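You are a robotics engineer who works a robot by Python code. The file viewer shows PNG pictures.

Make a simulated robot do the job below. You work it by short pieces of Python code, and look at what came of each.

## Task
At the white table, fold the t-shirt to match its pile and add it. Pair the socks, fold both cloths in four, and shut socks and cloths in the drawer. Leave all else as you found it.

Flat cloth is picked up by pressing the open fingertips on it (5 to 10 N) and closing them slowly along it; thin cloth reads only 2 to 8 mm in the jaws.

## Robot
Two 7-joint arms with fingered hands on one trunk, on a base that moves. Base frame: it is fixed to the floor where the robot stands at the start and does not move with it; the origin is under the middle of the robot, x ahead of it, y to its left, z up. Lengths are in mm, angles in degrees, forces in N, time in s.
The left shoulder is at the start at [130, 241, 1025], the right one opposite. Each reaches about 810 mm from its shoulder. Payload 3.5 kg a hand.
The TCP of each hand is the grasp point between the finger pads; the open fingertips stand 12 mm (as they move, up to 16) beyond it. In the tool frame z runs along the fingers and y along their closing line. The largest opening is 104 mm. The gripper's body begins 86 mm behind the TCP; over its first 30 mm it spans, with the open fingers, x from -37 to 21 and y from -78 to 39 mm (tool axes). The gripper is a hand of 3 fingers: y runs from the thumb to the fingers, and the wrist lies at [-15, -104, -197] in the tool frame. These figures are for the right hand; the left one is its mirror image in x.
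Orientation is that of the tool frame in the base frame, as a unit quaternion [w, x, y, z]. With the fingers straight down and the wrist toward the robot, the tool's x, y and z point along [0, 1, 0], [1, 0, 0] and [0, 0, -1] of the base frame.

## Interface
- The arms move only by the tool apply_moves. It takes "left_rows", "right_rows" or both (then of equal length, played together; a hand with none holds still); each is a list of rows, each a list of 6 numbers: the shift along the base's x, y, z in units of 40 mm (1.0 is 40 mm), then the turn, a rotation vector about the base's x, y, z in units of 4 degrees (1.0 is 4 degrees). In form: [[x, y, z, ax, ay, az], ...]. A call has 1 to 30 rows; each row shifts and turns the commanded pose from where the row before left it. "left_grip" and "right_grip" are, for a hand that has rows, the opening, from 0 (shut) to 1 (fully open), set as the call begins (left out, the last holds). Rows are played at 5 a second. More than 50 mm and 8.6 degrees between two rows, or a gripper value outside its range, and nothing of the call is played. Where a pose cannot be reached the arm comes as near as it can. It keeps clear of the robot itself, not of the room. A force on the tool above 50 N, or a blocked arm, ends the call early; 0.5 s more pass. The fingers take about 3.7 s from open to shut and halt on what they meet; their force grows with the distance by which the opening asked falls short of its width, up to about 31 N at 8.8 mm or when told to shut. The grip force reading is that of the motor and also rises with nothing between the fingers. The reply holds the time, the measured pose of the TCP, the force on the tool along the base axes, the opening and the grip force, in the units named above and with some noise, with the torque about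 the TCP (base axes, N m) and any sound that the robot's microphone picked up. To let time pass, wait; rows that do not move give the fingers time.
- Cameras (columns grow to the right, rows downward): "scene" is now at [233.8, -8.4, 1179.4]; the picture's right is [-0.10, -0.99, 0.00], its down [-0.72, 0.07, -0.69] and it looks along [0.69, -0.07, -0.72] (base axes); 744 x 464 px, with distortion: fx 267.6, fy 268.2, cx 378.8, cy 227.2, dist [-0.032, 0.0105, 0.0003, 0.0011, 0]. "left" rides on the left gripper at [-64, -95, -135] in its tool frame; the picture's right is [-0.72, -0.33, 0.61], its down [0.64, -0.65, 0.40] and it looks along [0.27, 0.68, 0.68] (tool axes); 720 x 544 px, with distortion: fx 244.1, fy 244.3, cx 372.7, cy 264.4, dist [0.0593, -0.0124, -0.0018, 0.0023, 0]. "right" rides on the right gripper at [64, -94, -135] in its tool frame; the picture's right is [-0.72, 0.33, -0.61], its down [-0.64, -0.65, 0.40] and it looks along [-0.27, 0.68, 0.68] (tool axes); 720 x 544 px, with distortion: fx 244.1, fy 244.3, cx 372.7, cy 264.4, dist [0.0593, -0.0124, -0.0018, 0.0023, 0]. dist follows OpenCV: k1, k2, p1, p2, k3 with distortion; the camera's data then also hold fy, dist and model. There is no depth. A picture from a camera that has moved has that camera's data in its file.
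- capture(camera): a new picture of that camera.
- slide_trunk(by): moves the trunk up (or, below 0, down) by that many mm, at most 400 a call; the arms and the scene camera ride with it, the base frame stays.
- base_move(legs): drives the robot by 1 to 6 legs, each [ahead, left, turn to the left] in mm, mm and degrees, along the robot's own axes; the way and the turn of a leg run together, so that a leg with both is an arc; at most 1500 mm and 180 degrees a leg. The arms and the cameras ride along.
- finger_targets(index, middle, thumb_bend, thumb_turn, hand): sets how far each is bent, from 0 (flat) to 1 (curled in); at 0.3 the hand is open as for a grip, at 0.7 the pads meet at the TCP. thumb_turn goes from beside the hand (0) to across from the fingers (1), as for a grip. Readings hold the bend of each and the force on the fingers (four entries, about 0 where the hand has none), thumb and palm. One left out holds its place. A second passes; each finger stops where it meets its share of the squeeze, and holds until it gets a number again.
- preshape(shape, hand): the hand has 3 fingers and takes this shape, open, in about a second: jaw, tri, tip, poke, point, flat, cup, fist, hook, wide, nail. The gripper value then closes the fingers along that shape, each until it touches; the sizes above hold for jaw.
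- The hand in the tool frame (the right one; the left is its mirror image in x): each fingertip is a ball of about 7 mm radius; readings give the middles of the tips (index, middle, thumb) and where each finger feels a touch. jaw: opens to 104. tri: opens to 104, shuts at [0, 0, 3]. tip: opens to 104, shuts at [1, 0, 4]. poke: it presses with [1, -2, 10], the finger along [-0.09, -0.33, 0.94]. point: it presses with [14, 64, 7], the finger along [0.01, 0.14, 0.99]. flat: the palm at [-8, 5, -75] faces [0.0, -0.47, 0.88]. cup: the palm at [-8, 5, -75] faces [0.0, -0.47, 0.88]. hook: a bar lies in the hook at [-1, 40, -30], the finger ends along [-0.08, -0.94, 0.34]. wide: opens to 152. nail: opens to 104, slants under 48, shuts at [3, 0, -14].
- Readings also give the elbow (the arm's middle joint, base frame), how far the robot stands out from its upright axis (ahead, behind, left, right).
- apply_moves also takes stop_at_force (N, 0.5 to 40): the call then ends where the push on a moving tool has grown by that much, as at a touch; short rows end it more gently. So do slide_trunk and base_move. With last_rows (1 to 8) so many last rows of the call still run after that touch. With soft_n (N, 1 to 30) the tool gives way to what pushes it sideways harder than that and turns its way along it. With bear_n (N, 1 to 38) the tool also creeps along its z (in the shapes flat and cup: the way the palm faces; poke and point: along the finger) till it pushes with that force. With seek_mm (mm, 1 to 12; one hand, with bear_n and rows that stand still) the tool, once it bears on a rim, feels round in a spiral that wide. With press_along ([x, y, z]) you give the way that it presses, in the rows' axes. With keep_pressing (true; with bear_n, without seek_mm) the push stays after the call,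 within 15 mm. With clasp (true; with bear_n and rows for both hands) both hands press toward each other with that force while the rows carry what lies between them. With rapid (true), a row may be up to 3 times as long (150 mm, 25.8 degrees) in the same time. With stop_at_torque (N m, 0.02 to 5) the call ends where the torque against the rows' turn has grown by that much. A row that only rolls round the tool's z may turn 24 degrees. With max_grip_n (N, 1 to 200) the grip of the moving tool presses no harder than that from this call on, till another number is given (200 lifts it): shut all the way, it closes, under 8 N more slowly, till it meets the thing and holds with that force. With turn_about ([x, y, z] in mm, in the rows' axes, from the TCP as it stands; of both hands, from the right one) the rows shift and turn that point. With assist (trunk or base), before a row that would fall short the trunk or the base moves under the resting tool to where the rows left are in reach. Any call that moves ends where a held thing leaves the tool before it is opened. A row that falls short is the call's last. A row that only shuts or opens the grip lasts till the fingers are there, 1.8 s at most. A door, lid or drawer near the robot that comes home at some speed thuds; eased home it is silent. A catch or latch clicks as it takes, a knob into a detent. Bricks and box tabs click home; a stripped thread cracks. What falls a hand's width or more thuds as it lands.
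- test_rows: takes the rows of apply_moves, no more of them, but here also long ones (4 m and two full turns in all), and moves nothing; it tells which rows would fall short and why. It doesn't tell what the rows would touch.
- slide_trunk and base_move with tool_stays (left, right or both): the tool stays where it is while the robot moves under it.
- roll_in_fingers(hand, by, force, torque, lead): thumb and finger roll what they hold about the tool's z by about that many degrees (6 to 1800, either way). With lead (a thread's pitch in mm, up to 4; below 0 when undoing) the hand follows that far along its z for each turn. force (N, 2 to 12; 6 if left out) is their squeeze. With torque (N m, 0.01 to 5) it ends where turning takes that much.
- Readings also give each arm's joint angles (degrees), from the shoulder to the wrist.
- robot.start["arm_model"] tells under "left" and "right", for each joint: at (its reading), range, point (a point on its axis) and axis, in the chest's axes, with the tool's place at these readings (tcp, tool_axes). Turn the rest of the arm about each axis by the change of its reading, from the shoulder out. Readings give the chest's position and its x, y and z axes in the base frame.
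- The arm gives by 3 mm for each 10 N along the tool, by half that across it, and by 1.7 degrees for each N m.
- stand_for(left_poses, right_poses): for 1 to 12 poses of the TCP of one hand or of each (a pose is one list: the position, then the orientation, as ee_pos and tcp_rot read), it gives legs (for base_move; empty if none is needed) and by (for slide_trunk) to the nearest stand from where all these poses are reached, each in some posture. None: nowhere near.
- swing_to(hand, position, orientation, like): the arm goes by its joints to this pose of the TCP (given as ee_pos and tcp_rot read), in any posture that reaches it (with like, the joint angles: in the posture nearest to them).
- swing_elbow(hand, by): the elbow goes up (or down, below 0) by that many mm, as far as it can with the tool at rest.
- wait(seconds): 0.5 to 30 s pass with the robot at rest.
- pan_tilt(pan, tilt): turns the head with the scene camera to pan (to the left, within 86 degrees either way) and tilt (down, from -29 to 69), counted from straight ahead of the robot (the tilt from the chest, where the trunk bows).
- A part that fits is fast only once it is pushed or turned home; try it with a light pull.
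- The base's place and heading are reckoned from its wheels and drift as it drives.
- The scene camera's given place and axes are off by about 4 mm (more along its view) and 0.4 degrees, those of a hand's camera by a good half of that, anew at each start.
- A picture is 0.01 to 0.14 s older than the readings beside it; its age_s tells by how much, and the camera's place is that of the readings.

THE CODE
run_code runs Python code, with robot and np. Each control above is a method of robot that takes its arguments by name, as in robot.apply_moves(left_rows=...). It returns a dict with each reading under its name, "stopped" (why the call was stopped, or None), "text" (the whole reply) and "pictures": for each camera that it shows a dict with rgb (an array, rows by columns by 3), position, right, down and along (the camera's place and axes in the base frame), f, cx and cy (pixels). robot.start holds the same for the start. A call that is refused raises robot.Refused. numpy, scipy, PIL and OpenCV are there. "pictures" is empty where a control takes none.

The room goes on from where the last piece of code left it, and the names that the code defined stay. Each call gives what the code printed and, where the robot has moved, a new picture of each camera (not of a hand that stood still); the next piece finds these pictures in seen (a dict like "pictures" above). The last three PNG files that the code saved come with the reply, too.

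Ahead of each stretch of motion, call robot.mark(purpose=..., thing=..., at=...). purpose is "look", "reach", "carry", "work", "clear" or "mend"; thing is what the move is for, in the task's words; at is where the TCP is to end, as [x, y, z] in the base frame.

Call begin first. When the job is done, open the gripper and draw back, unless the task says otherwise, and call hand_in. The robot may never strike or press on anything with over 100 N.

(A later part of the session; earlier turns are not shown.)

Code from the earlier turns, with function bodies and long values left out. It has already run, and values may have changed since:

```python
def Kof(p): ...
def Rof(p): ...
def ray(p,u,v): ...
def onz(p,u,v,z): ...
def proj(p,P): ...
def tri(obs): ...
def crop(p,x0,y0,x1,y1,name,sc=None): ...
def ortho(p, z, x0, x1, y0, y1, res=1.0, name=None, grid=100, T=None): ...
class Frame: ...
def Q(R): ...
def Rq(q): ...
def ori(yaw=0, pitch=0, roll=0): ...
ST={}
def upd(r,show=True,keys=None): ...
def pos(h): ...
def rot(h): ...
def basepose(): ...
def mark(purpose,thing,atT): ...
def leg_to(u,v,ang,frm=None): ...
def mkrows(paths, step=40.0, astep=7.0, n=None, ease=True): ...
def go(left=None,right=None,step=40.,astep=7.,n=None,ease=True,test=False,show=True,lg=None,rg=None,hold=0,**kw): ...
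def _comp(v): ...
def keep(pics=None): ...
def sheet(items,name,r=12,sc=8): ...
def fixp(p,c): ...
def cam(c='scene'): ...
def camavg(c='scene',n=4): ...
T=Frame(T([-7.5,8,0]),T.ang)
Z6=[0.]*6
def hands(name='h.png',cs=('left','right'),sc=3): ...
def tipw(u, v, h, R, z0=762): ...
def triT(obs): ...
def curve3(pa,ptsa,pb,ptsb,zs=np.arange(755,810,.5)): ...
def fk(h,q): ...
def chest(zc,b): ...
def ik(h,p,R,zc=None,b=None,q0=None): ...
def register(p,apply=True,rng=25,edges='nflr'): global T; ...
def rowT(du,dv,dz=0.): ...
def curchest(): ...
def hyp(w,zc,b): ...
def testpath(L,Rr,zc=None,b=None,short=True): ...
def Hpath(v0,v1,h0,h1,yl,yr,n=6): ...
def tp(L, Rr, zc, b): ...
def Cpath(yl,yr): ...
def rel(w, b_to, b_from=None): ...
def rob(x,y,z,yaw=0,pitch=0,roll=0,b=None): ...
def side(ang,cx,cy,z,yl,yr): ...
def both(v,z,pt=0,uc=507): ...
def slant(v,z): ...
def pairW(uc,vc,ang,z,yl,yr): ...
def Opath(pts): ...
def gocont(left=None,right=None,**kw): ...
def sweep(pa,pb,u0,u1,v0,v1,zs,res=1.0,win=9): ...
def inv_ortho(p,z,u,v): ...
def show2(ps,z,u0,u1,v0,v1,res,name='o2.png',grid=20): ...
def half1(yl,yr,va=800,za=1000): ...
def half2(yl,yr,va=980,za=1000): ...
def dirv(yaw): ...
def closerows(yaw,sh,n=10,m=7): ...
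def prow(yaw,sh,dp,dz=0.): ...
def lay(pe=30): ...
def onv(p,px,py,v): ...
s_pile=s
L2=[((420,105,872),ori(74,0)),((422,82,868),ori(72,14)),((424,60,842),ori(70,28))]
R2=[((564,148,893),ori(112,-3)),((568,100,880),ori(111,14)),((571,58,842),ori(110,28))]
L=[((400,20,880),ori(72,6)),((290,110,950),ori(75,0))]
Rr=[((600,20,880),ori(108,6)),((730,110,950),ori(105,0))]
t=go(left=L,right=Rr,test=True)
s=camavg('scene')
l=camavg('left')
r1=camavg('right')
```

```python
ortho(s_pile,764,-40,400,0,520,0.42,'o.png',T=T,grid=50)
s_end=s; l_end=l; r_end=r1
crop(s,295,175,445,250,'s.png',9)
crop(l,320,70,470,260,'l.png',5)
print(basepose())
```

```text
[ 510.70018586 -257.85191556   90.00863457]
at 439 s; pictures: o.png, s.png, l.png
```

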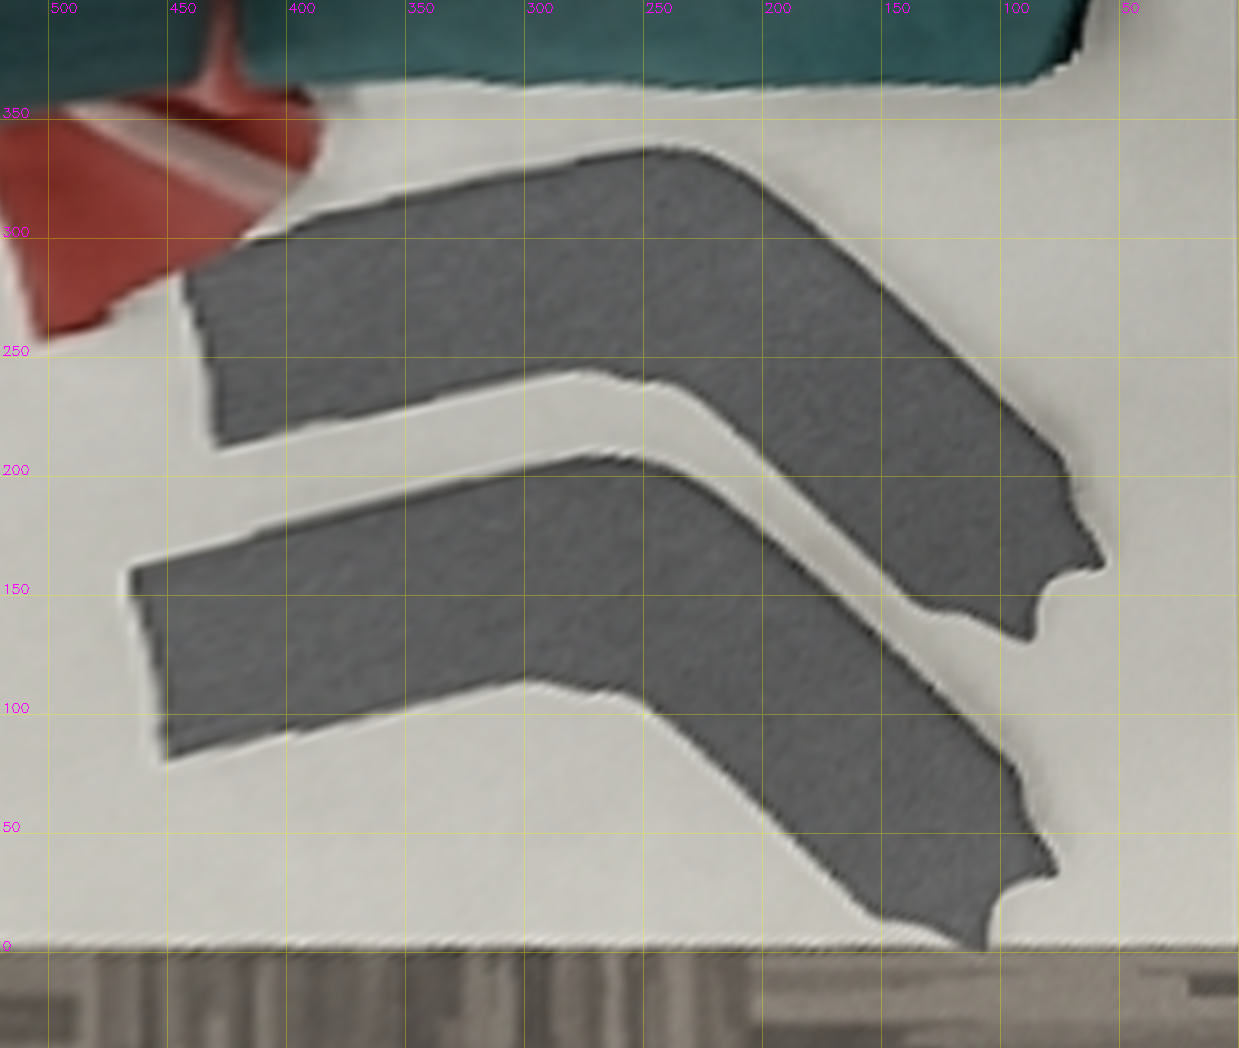

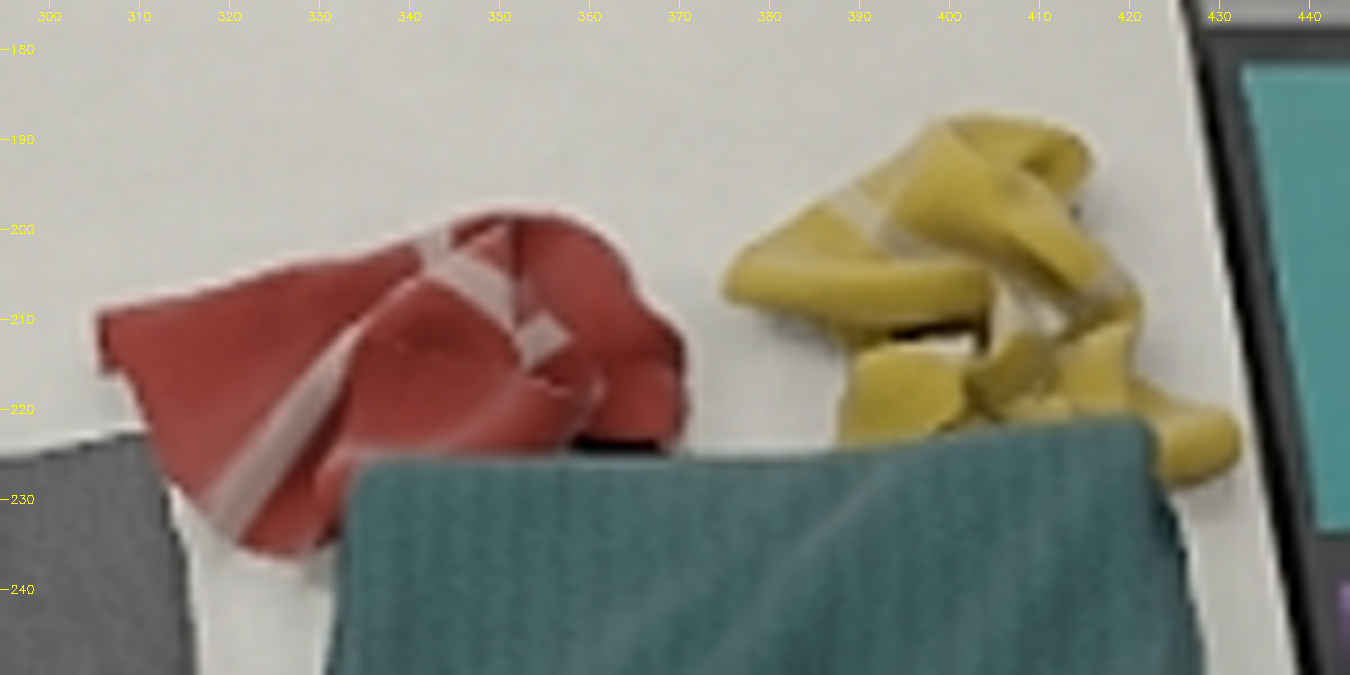

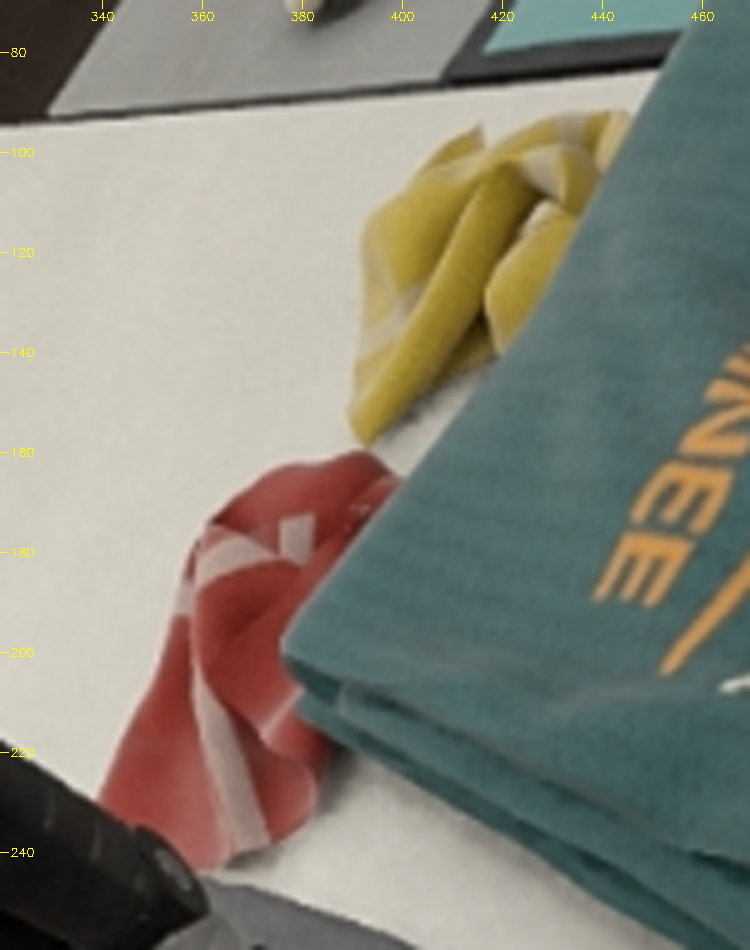

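```python
Lp=[((259,404,860),ori(-70)),((259,404,773),ori(-75)),((235,395,840),ori(-75)),((155,410,840),ori(-75)),((132,415,777),ori(-75))]
Rp=[((177,110,860),ori(48)),((177,110,773),ori(48)),((160,122,840),ori(48)),((80,137,840),ori(48)),((57,142,777),ori(48))]
for b in ([-300,270,0],[-300,300,-8],[-280,270,0]):
    print(b,tp(Lp,Rp,1297,b))
print(ST['chest position'], {k:v for k,v in ST.items() if 'stands' in k or 'out' in k})
```

```text
[-300, 270, 0] [('left', 'row 3 ', 'the arm is stretched', '37.0')]
[-300, 300, -8] []
[-280, 270, 0] [('left', 'row 3 ', 'the arm is stretched', '10.0')]
[1188.3, -554.9, 1295.3] {'stands out': [430.0, 240.0, 570.0, 570.0], "left joints allow a turn about the tool's z of": [40.0, -100.0], "right joints allow a turn about the tool's z of": [100.0, -240.0], 'left hand out of reach, approached as far as the arm can': 'row 2 (row 2: joint 2 at its end (1 is at the shoulder); short by 0.0 mm and 0.0 degrees)'}
at 439 s; pictures: scene
```

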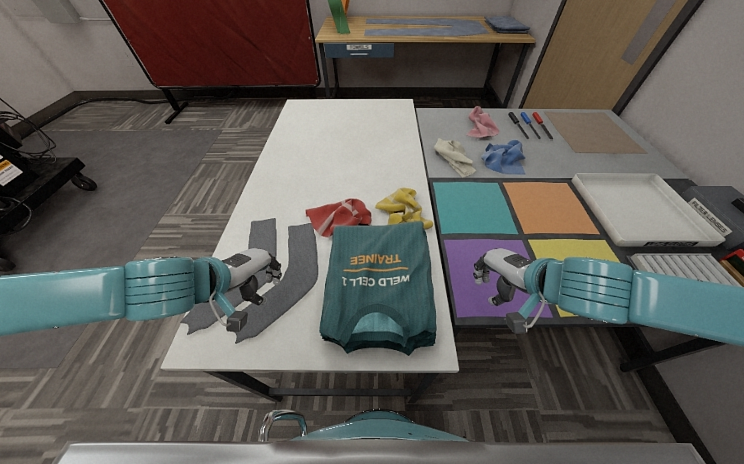

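```python
mark('reach','socks',(259,404,880))
pts=[(380,-370,80),(-60,-380,50),(-335,-60,12),(-300,300,-8)]
legs=[];frm=basepose()
for p in pts: legs.append(leg_to(*p,frm=frm)); frm=p
r=robot.base_move(legs=legs); upd(r)
r=robot.slide_trunk(by=-60); upd(r,False)
s=camavg('scene'); register(s,rng=40); register(s); print(basepose(),pos('left'),pos('right'))
ortho(s,764,-60,720,-20,700,0.68,'o.png',T=T,grid=50)
```

```text
t 446.7 stopped: None
  left T [115.6 447.1 949.5] F [0.3, 0.3, -0.2] gap 28.1 gf 0.2 elb [ -37.  762. 1235.] q [70.6, 68.3, -100.9, 136.2, 23.2, -58.8, 72.8]
  right T [ 49.9  12.  949.8] F [0.3, -0.3, -0.1] gap 29.2 gf 0.0 elb [-200. -243. 1205.] q [54.2, 67.2, -82.6, 136.5, 24.0, -62.8, 66.5]
reg [ 4.78 -9.66 -0.11] {'n': (33, -0.3), 'f': (29, -1.4), 'l': (4, 0.3), 'r': (20, -0.0)}
reg [-0.04  0.32  0.05] {'n': (35, -0.4), 'f': (32, -1.6), 'l': (6, 0.8), 'r': (30, 0.2)}
[-282.27362424  294.94212104   -8.43272538] [111.36256728 457.52440397 889.7       ] [ 45.91813377  22.06445619 890.8       ]
at 448 s; pictures: scene, right, left, o.png
```

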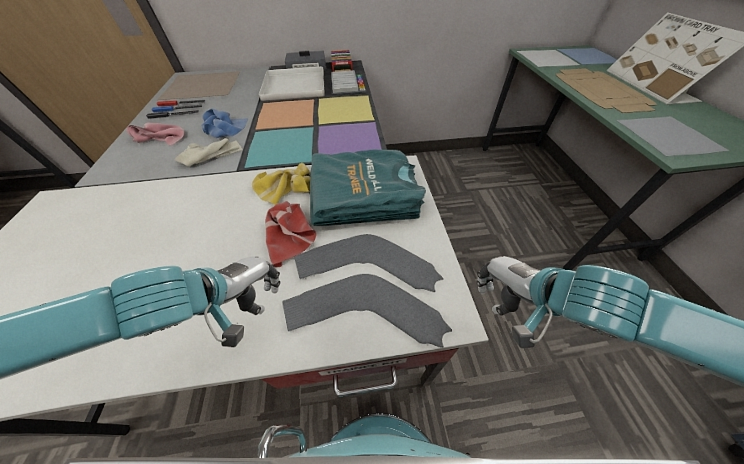

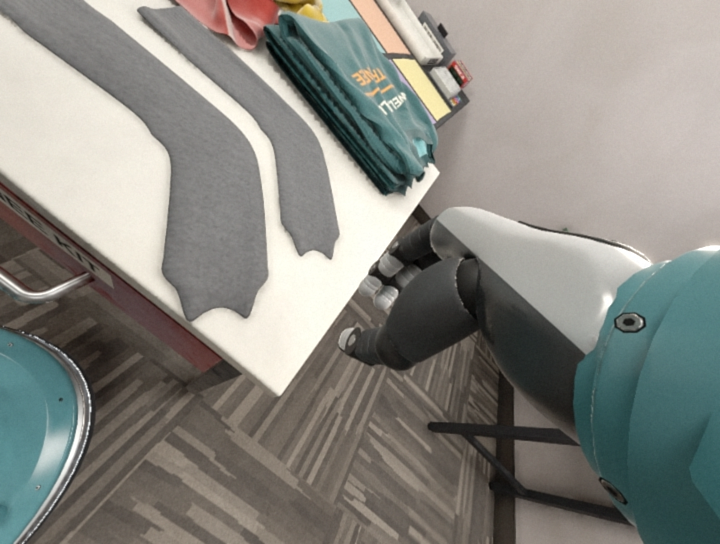

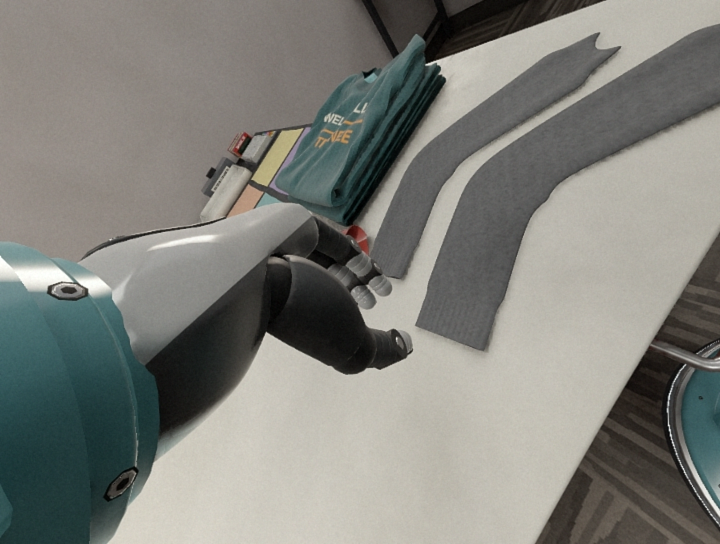

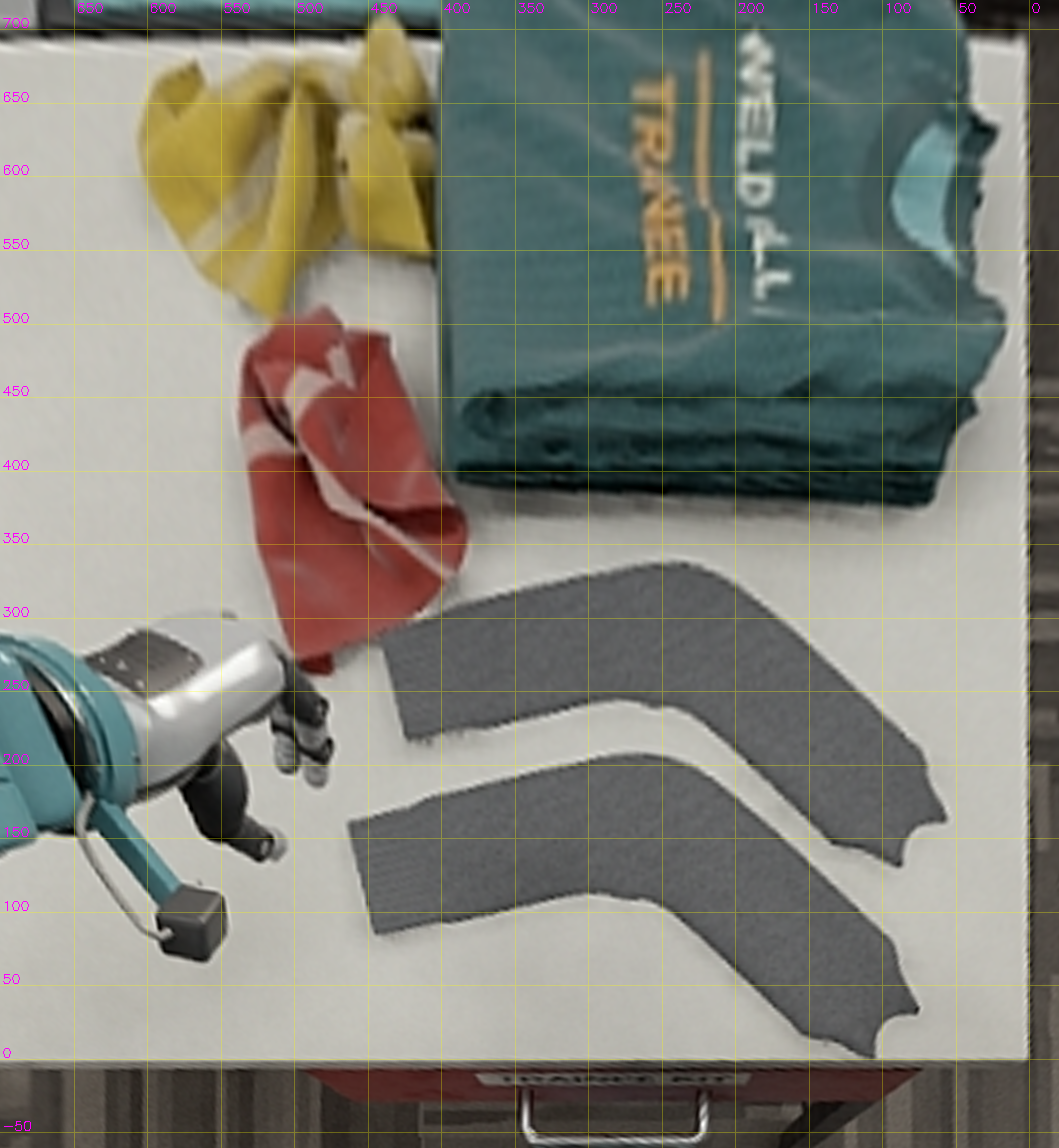

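```python
s_socks=s
L=[((230,415,850),ori(-65)),((256,399,800),ori(-77)),((256,399,779),ori(-77))]; Rr=[((155,95,850),ori(40)),((176,109,800),ori(48)),((176,109,779),ori(48))]
L2=[((235,392,840),ori(-77)),((150,410,840),ori(-77)),((129,408,777),ori(-77))]; R2=[((160,122,840),ori(48)),((80,137,840),ori(48)),((57,142,777),ori(48))]
t=go(left=L+L2,right=Rr+R2,test=True)
if 'every row is in reach' in t['text']:
    mark('reach','socks',L[-1][0])
    r=go(left=L,right=Rr,lg=0.38,rg=0.38,step=32,astep=8)
    r=robot.apply_moves(left_rows=[Z6]*4,right_rows=[Z6]*4,bear_n=6); upd(r)
    hands('h0.png')
    r=robot.apply_moves(left_rows=closerows(-77,15),right_rows=closerows(48,15),bear_n=6,left_grip=0,right_grip=0,max_grip_n=14); upd(r)
    print(ST['left_fingertips'],ST['right_fingertips']); hands()
```

```text
TEST 17 every row is in reach
left fingertips at the last pose, as now bent (base frame): [[644.0, -88.0, 773.0], [658.0, -79.0, 773.0], [627.0, -47.0, 774.0]]
right fingertips at the last pose, as now bent (base frame): [[651.0, -318.0, 772.0], [666.0, -326.0, 772.0], [638.0, -362.0, 773.0]]
t 450.7 stopped: None
  left T [256.2 399.3 778.5] F [-0.5, -1.1, -0.7] gap 36.4 gf 0.0 elb [  26.  650. 1065.] q [52.8, 37.0, -66.6, 69.8, 90.5, -47.7, -54.1]
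  right T [176.2 109.5 778.4] F [0.6, -1.1, -0.4] gap 38.9 gf 0.1 elb [-110. -130. 1038.] q [45.8, 34.7, -65.4, 87.2, 59.4, -44.2, -13.8]
  > left joints allow a turn about the tool's z of: [50.0, -190.0]
  > right joints allow a turn about the tool's z of: [180.0, -80.0]
t 452.0 stopped: None
  left T [256.5 398.9 773.4] F [-2.7, -0.1, 8.7] gap 38.5 gf 0.0 elb [  25.  646. 1062.] q [52.4, 36.2, -66.4, 68.3, 90.7, -47.4, -55.2]
  right T [177.  109.8 772.8] F [0.0, -1.8, 8.2] gap 39.6 gf 0.1 elb [-109. -128. 1036.] q [45.5, 34.1, -65.6, 86.0, 59.0, -43.3, -14.5]
  > left_mean force: [-1.62, -0.89, 3.93]
  > right_mean force: [0.35, -1.32, 3.44]
  > left joints allow a turn about the tool's z of: [40.0, -180.0]
  > right joints allow a turn about the tool's z of: [170.0, -80.0]
t 454.6 stopped: None
  left T [259.8 383.6 773.9] F [-1.9, -1.2, 6.1] gap 0.0 gf 14.2 elb [  30.  635. 1061.] q [53.2, 34.0, -66.8, 67.0, 89.5, -47.4, -53.8]
  right T [186.2 121.5 773.9] F [0.2, -1.3, 5.4] gap 0.0 gf 13.9 elb [-100. -117. 1034.] q [46.5, 31.6, -65.7, 83.9, 58.6, -44.0, -14.2]
  > left_mean force: [-1.87, -0.93, 7.1]
  > right_mean force: [0.79, -1.13, 6.37]
  > left joints allow a turn about the tool's z of: [40.0, -180.0]
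  > right joints allow a turn about the tool's z of: [170.0, -70.0]
[[-1.8, 4.8, 3.8], [11.3, 3.7, 3.3], [1.9, -10.4, 4.1]] [[4.1, 4.3, 5.0], [-11.0, 5.2, 4.4], [0.0, -9.7, 4.5]]
at 455 s; pictures: scene, right, left, h0.png, h.png
```

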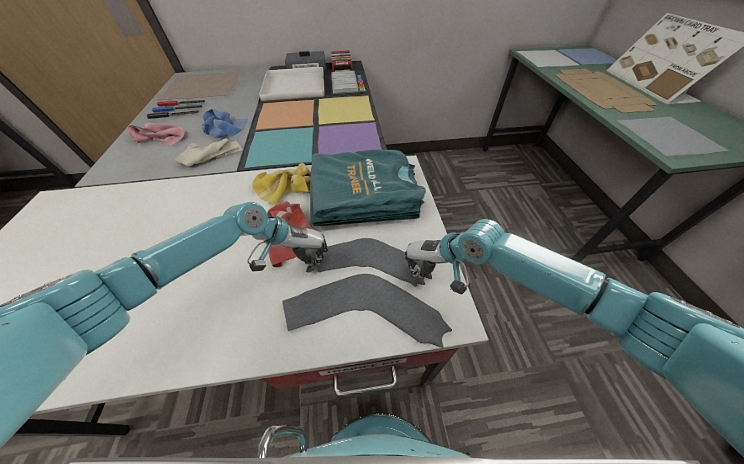

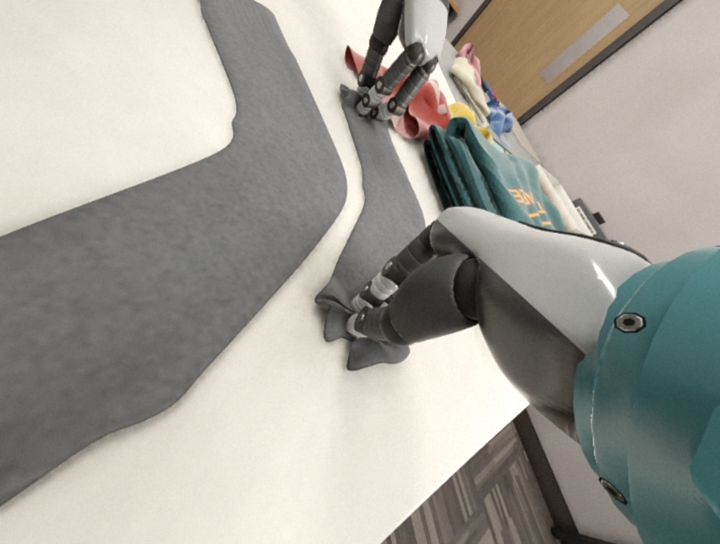

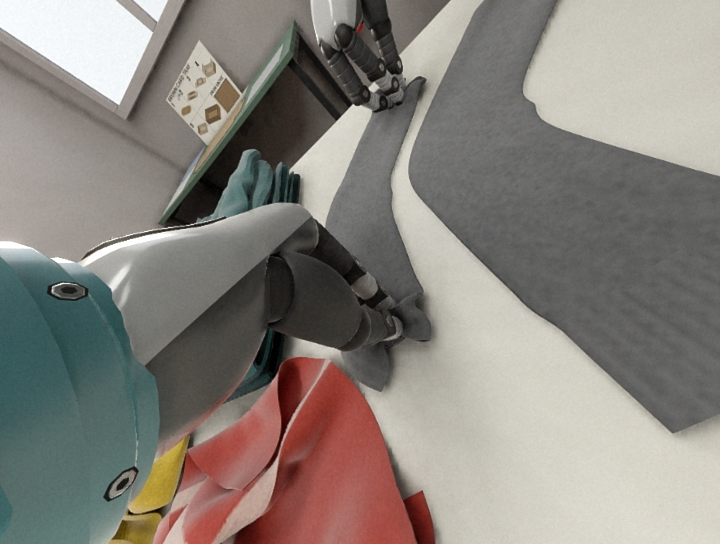

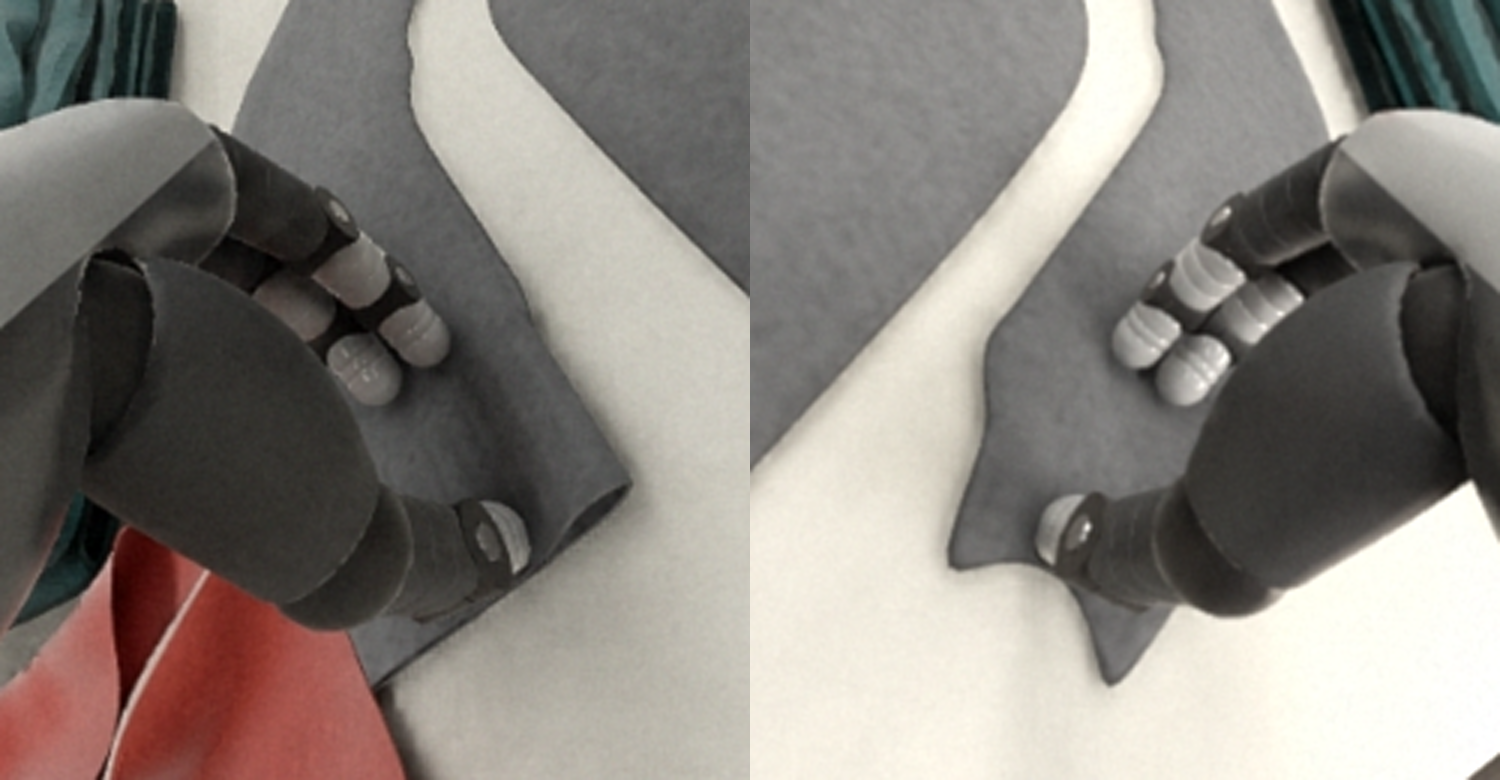

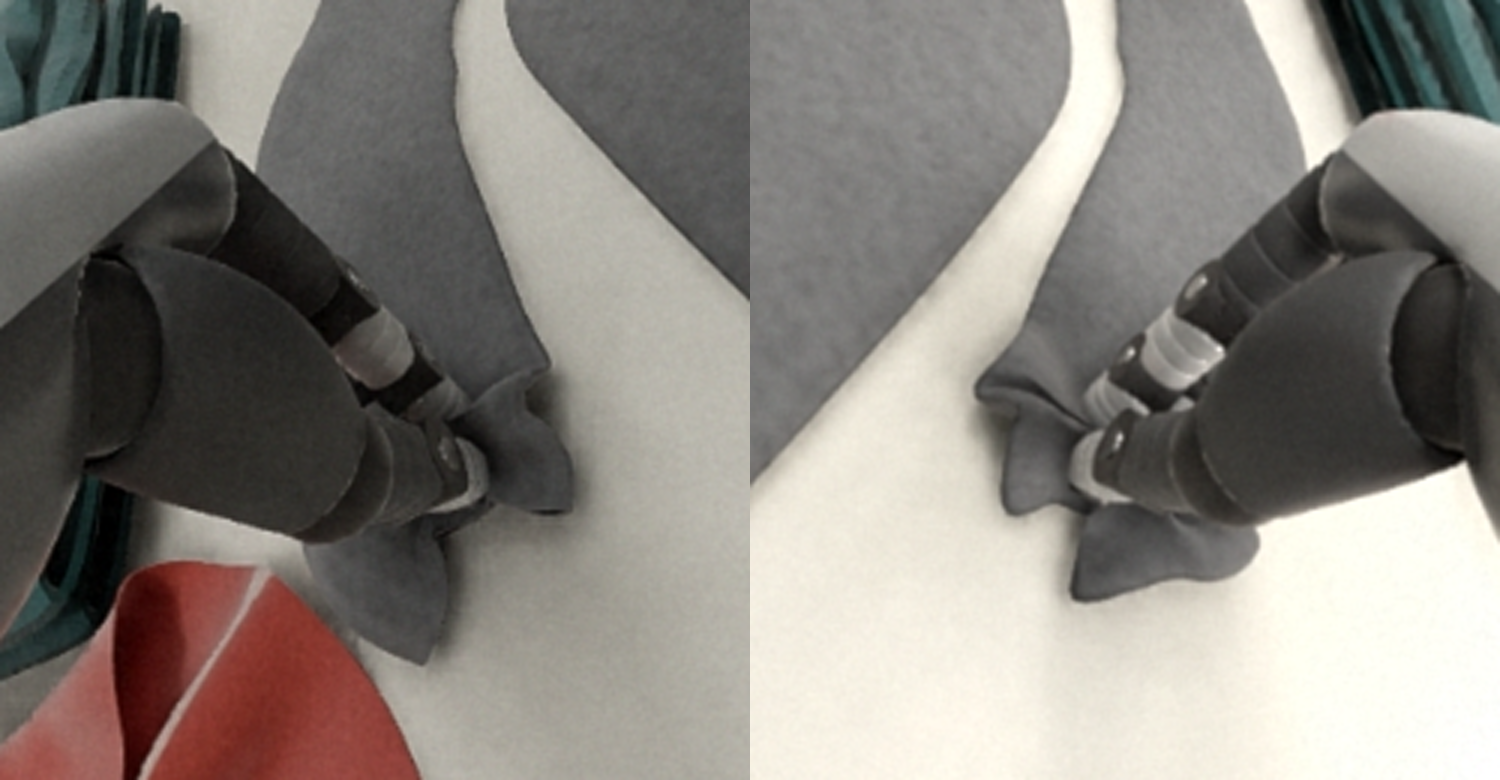

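```python
pl,pr=pos('left'),pos('right'); D=np.array([-130,22,0.])
ws=[(0.08,35),(0.3,62),(0.7,62),(0.93,35),(1.0,7)]
L=[(pl+D*f+[0,0,h],None) for f,h in ws]; Rr=[(pr+D*f+[0,0,h],None) for f,h in ws]
t=go(left=L,right=Rr,test=True)
if 'every row is in reach' in t['text']:
    mark('carry','socks',L[-1][0])
    r=go(left=L,right=Rr,step=18)
    s=camavg('scene'); ortho(s,766,-40,400,0,520,0.42,'o.png',T=T,grid=50); hands()
```

```text
TEST 6 every row is in reach
left fingertips at the last pose, as now bent (base frame): [[640.0, -73.0, 774.0], [650.0, -65.0, 774.0], [635.0, -58.0, 774.0]]
right fingertips at the last pose, as now bent (base frame): [[644.0, -336.0, 773.0], [659.0, -342.0, 773.0], [643.0, -351.0, 773.0]]
t 457.9 stopped: None
  left T [129.3 405.9 777.8] F [-0.5, -1.9, -0.2] gap 0.0 gf 13.9 elb [ -32.  724. 1075.] q [42.4, 53.2, -71.8, 103.4, 70.8, -37.7, -28.1]
  right T [ 56.4 142.  776.7] F [0.9, -1.0, 1.1] gap 0.0 gf 13.9 elb [-180. -157. 1023.] q [31.3, 43.1, -65.9, 113.3, 35.2, -47.6, 8.1]
  > left joints allow a turn about the tool's z of: [180.0, -150.0]
  > right joints allow a turn about the tool's z of: [110.0, -210.0]
at 458 s; pictures: scene, right, left, o.png, h.png
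```

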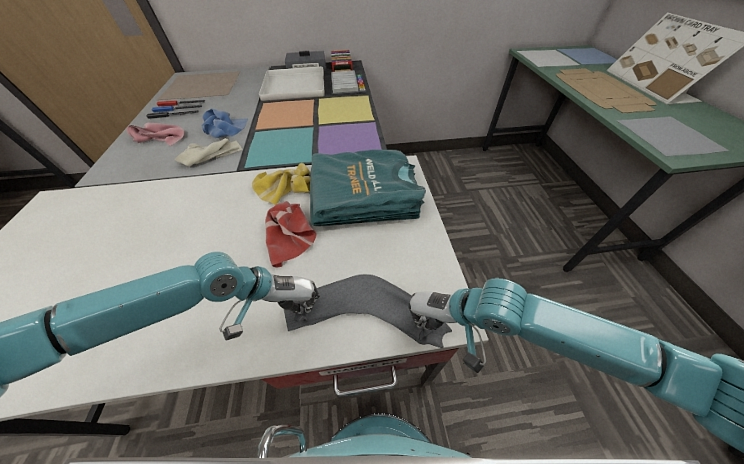

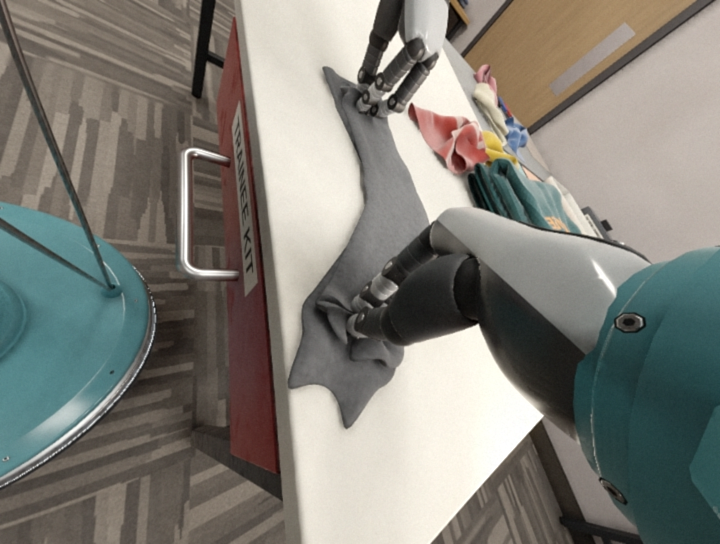

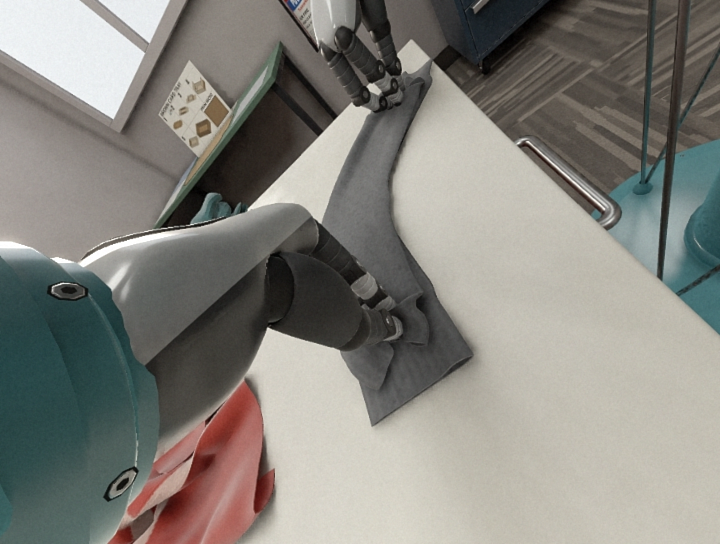

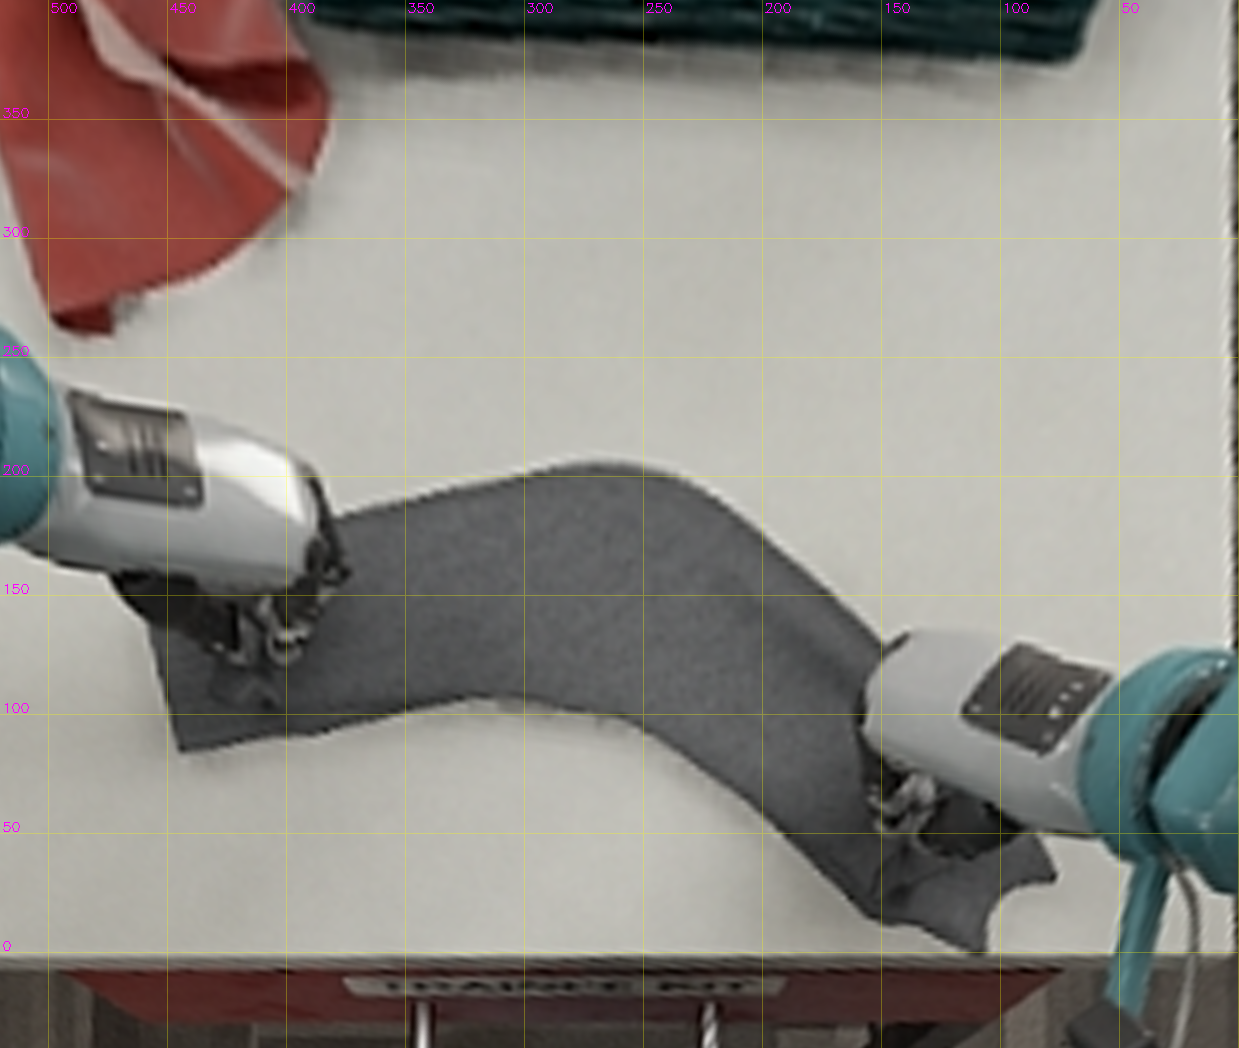

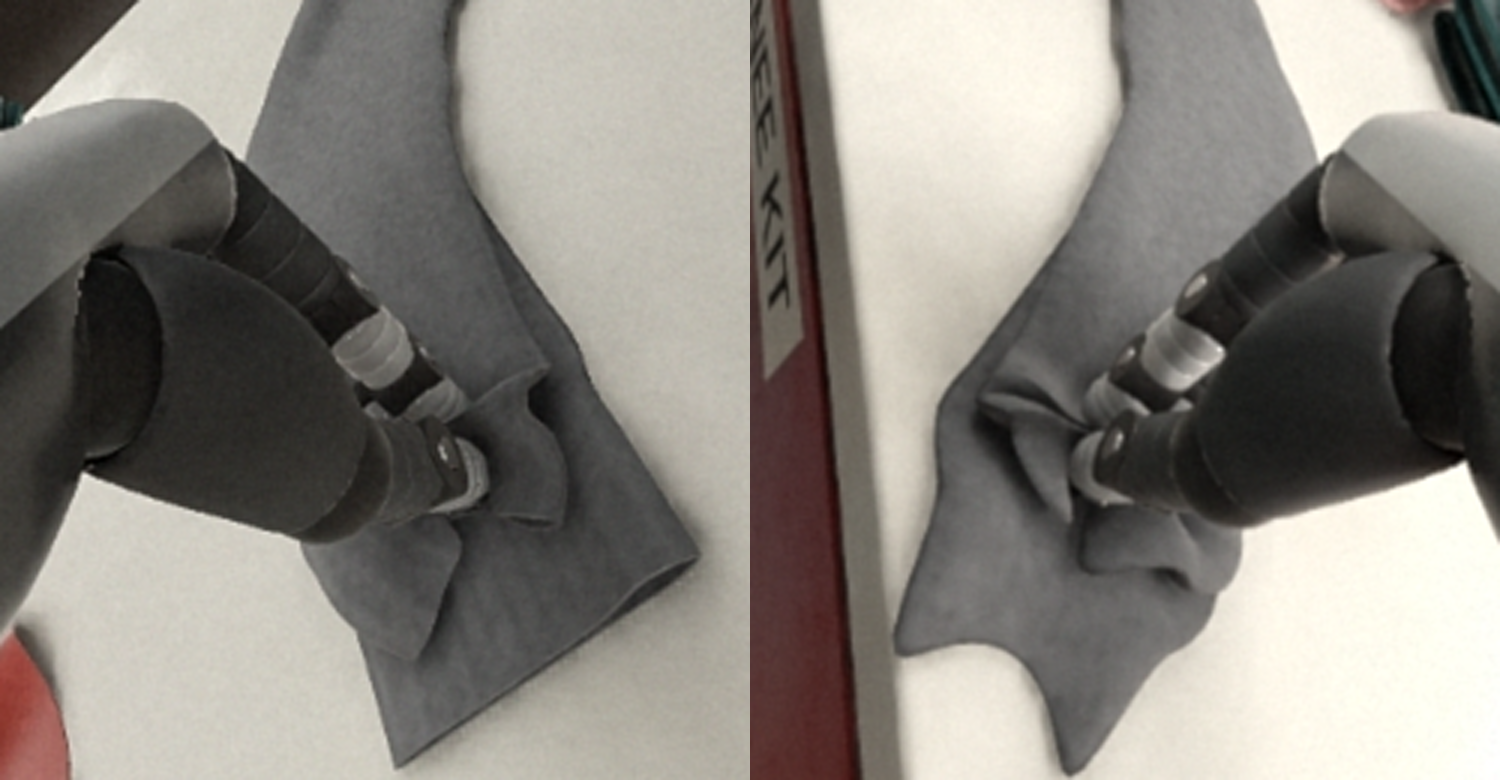

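```python
l=camavg('left'); r1=camavg('right')
crop(r1,150,0,330,500,'r.png',2); crop(s,250,335,470,405,'s.png',6); crop(l,490,110,650,250,'l.png',6)
print(T.inv(r1['position']),T.inv(l['position']),T.inv(s['position']))
```

```text
[-55.43023261 113.56827707 913.82122163] [ 46.9021394  484.1689118  912.94867689] [-147.1990436   268.47488444 1380.10534763]
at 458 s; pictures: r.png, s.png, l.png
```

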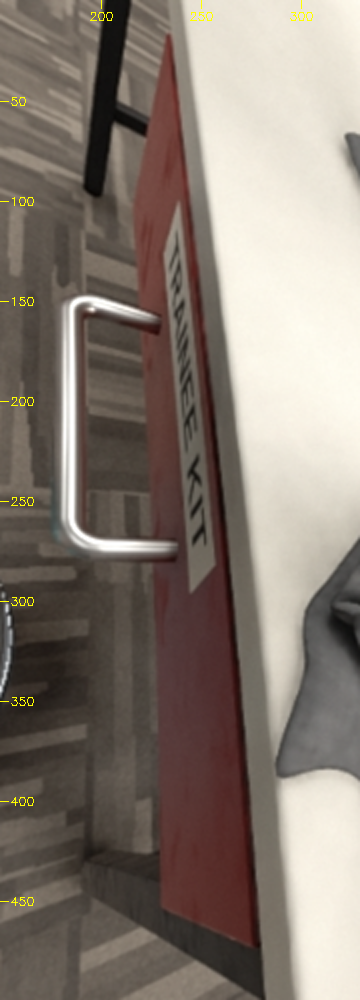

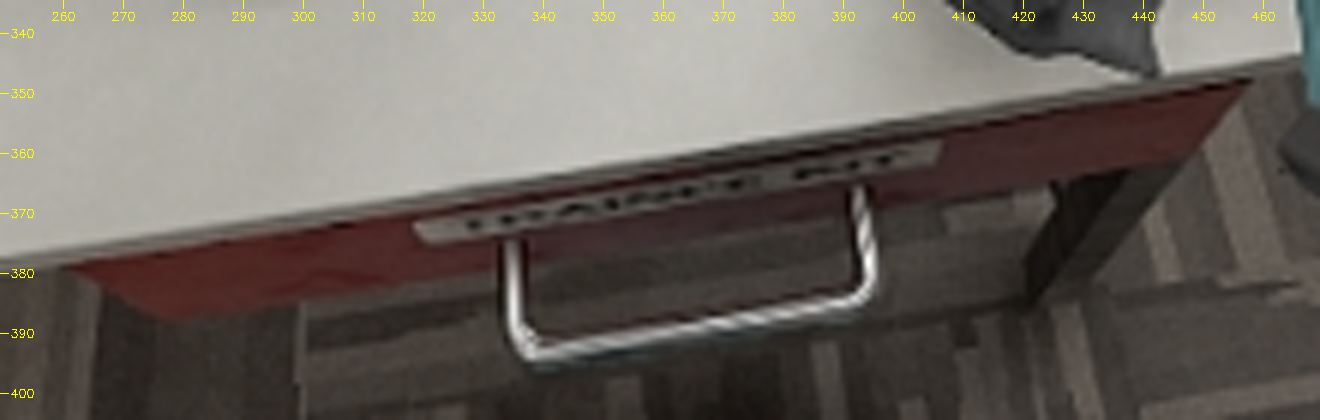

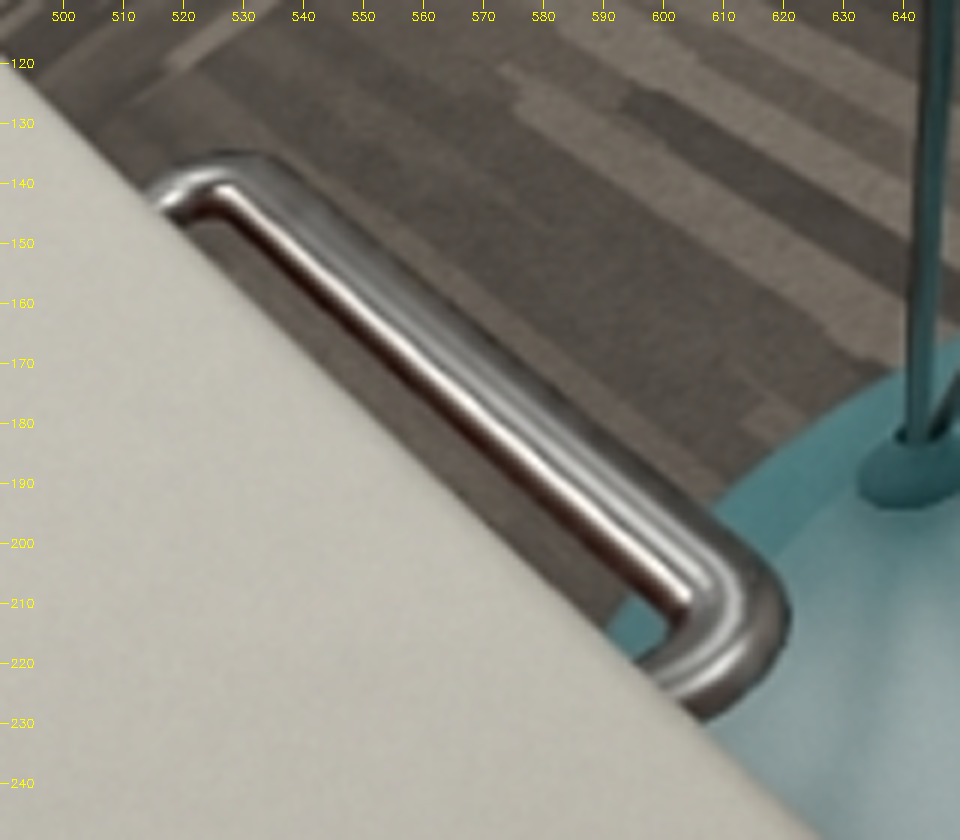

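```python
print('front top right',triT([(s,458,348),(r1,277,474)]),'bottom right',triT([(s,447,361),(r1,231,453)]))
print('front top left',triT([(s,260,379),(r1,233,16)]),'bottom left',triT([(s,277,388),(r1,216,103)]))
print('handle corner right',triT([(s,393.5,383),(r1,188,268),(l,526,140)]),'left',triT([(s,337,393),(r1,187,153),(l,613,213)]))
print('handle foot right',triT([(s,392.5,365.5),(r1,238,274)]),'left',triT([(s,334.5,374.5),(r1,229,161)]))
```

```text
front top right (array([ -6.6,  73. , 762.7]), [0.3, 0.3]) bottom right (array([  4.1,  62.8, 603.6]), [2.2, 2.2])
front top left (array([  3. , 508.9, 729.2]), [2.4, 2.4]) bottom left (array([  2.5, 505.8, 615.9]), [2.6, 2.6])
handle corner right (array([-36. , 219.7, 666.1]), [2.1, 2.4, 0.7]) left (array([-37.2, 351.2, 664.9]), [1.9, 3.6, 1.8])
handle foot right (array([  1.2, 214.2, 669.3]), [2.1, 2.1]) left (array([  2. , 355.3, 665.6]), [1.7, 1.7])
at 458 s; pictures: none, as the robot has not moved
```

```python
mark('work','socks',(46,131,775))
r=robot.apply_moves(left_rows=[Z6]*2,right_rows=[Z6]*2,bear_n=3); upd(r,False)
r=robot.apply_moves(left_rows=closerows(-77,-15,9),right_rows=closerows(48,-15,9),bear_n=3,left_grip=0.38,right_grip=0.38); upd(r)
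hands('h0.png')
s=camavg('scene'); ortho(s,766,-40,400,0,520,0.42,'o.png',T=T,grid=50)
```

```text
t 461.1 stopped: None
  left T [126.1 420.1 774.8] F [-0.1, -2.3, 3.3] gap 38.9 gf 0.2 elb [ -39.  733. 1080.] q [41.3, 55.3, -71.6, 103.4, 73.5, -36.0, -31.4]
  right T [ 46.6 131.8 774.5] F [0.5, -1.6, 4.3] gap 27.7 gf 1.3 elb [-190. -166. 1028.] q [29.7, 45.7, -65.7, 114.6, 35.0, -45.7, 7.8]
  > left_mean force: [0.07, -2.54, 3.42]
  > right_mean force: [0.77, -0.83, 3.38]
  > left joints allow a turn about the tool's z of: [180.0, -150.0]
  > right joints allow a turn about the tool's z of: [110.0, -220.0]
at 461 s; pictures: scene, right, left, h0.png, o.png
```

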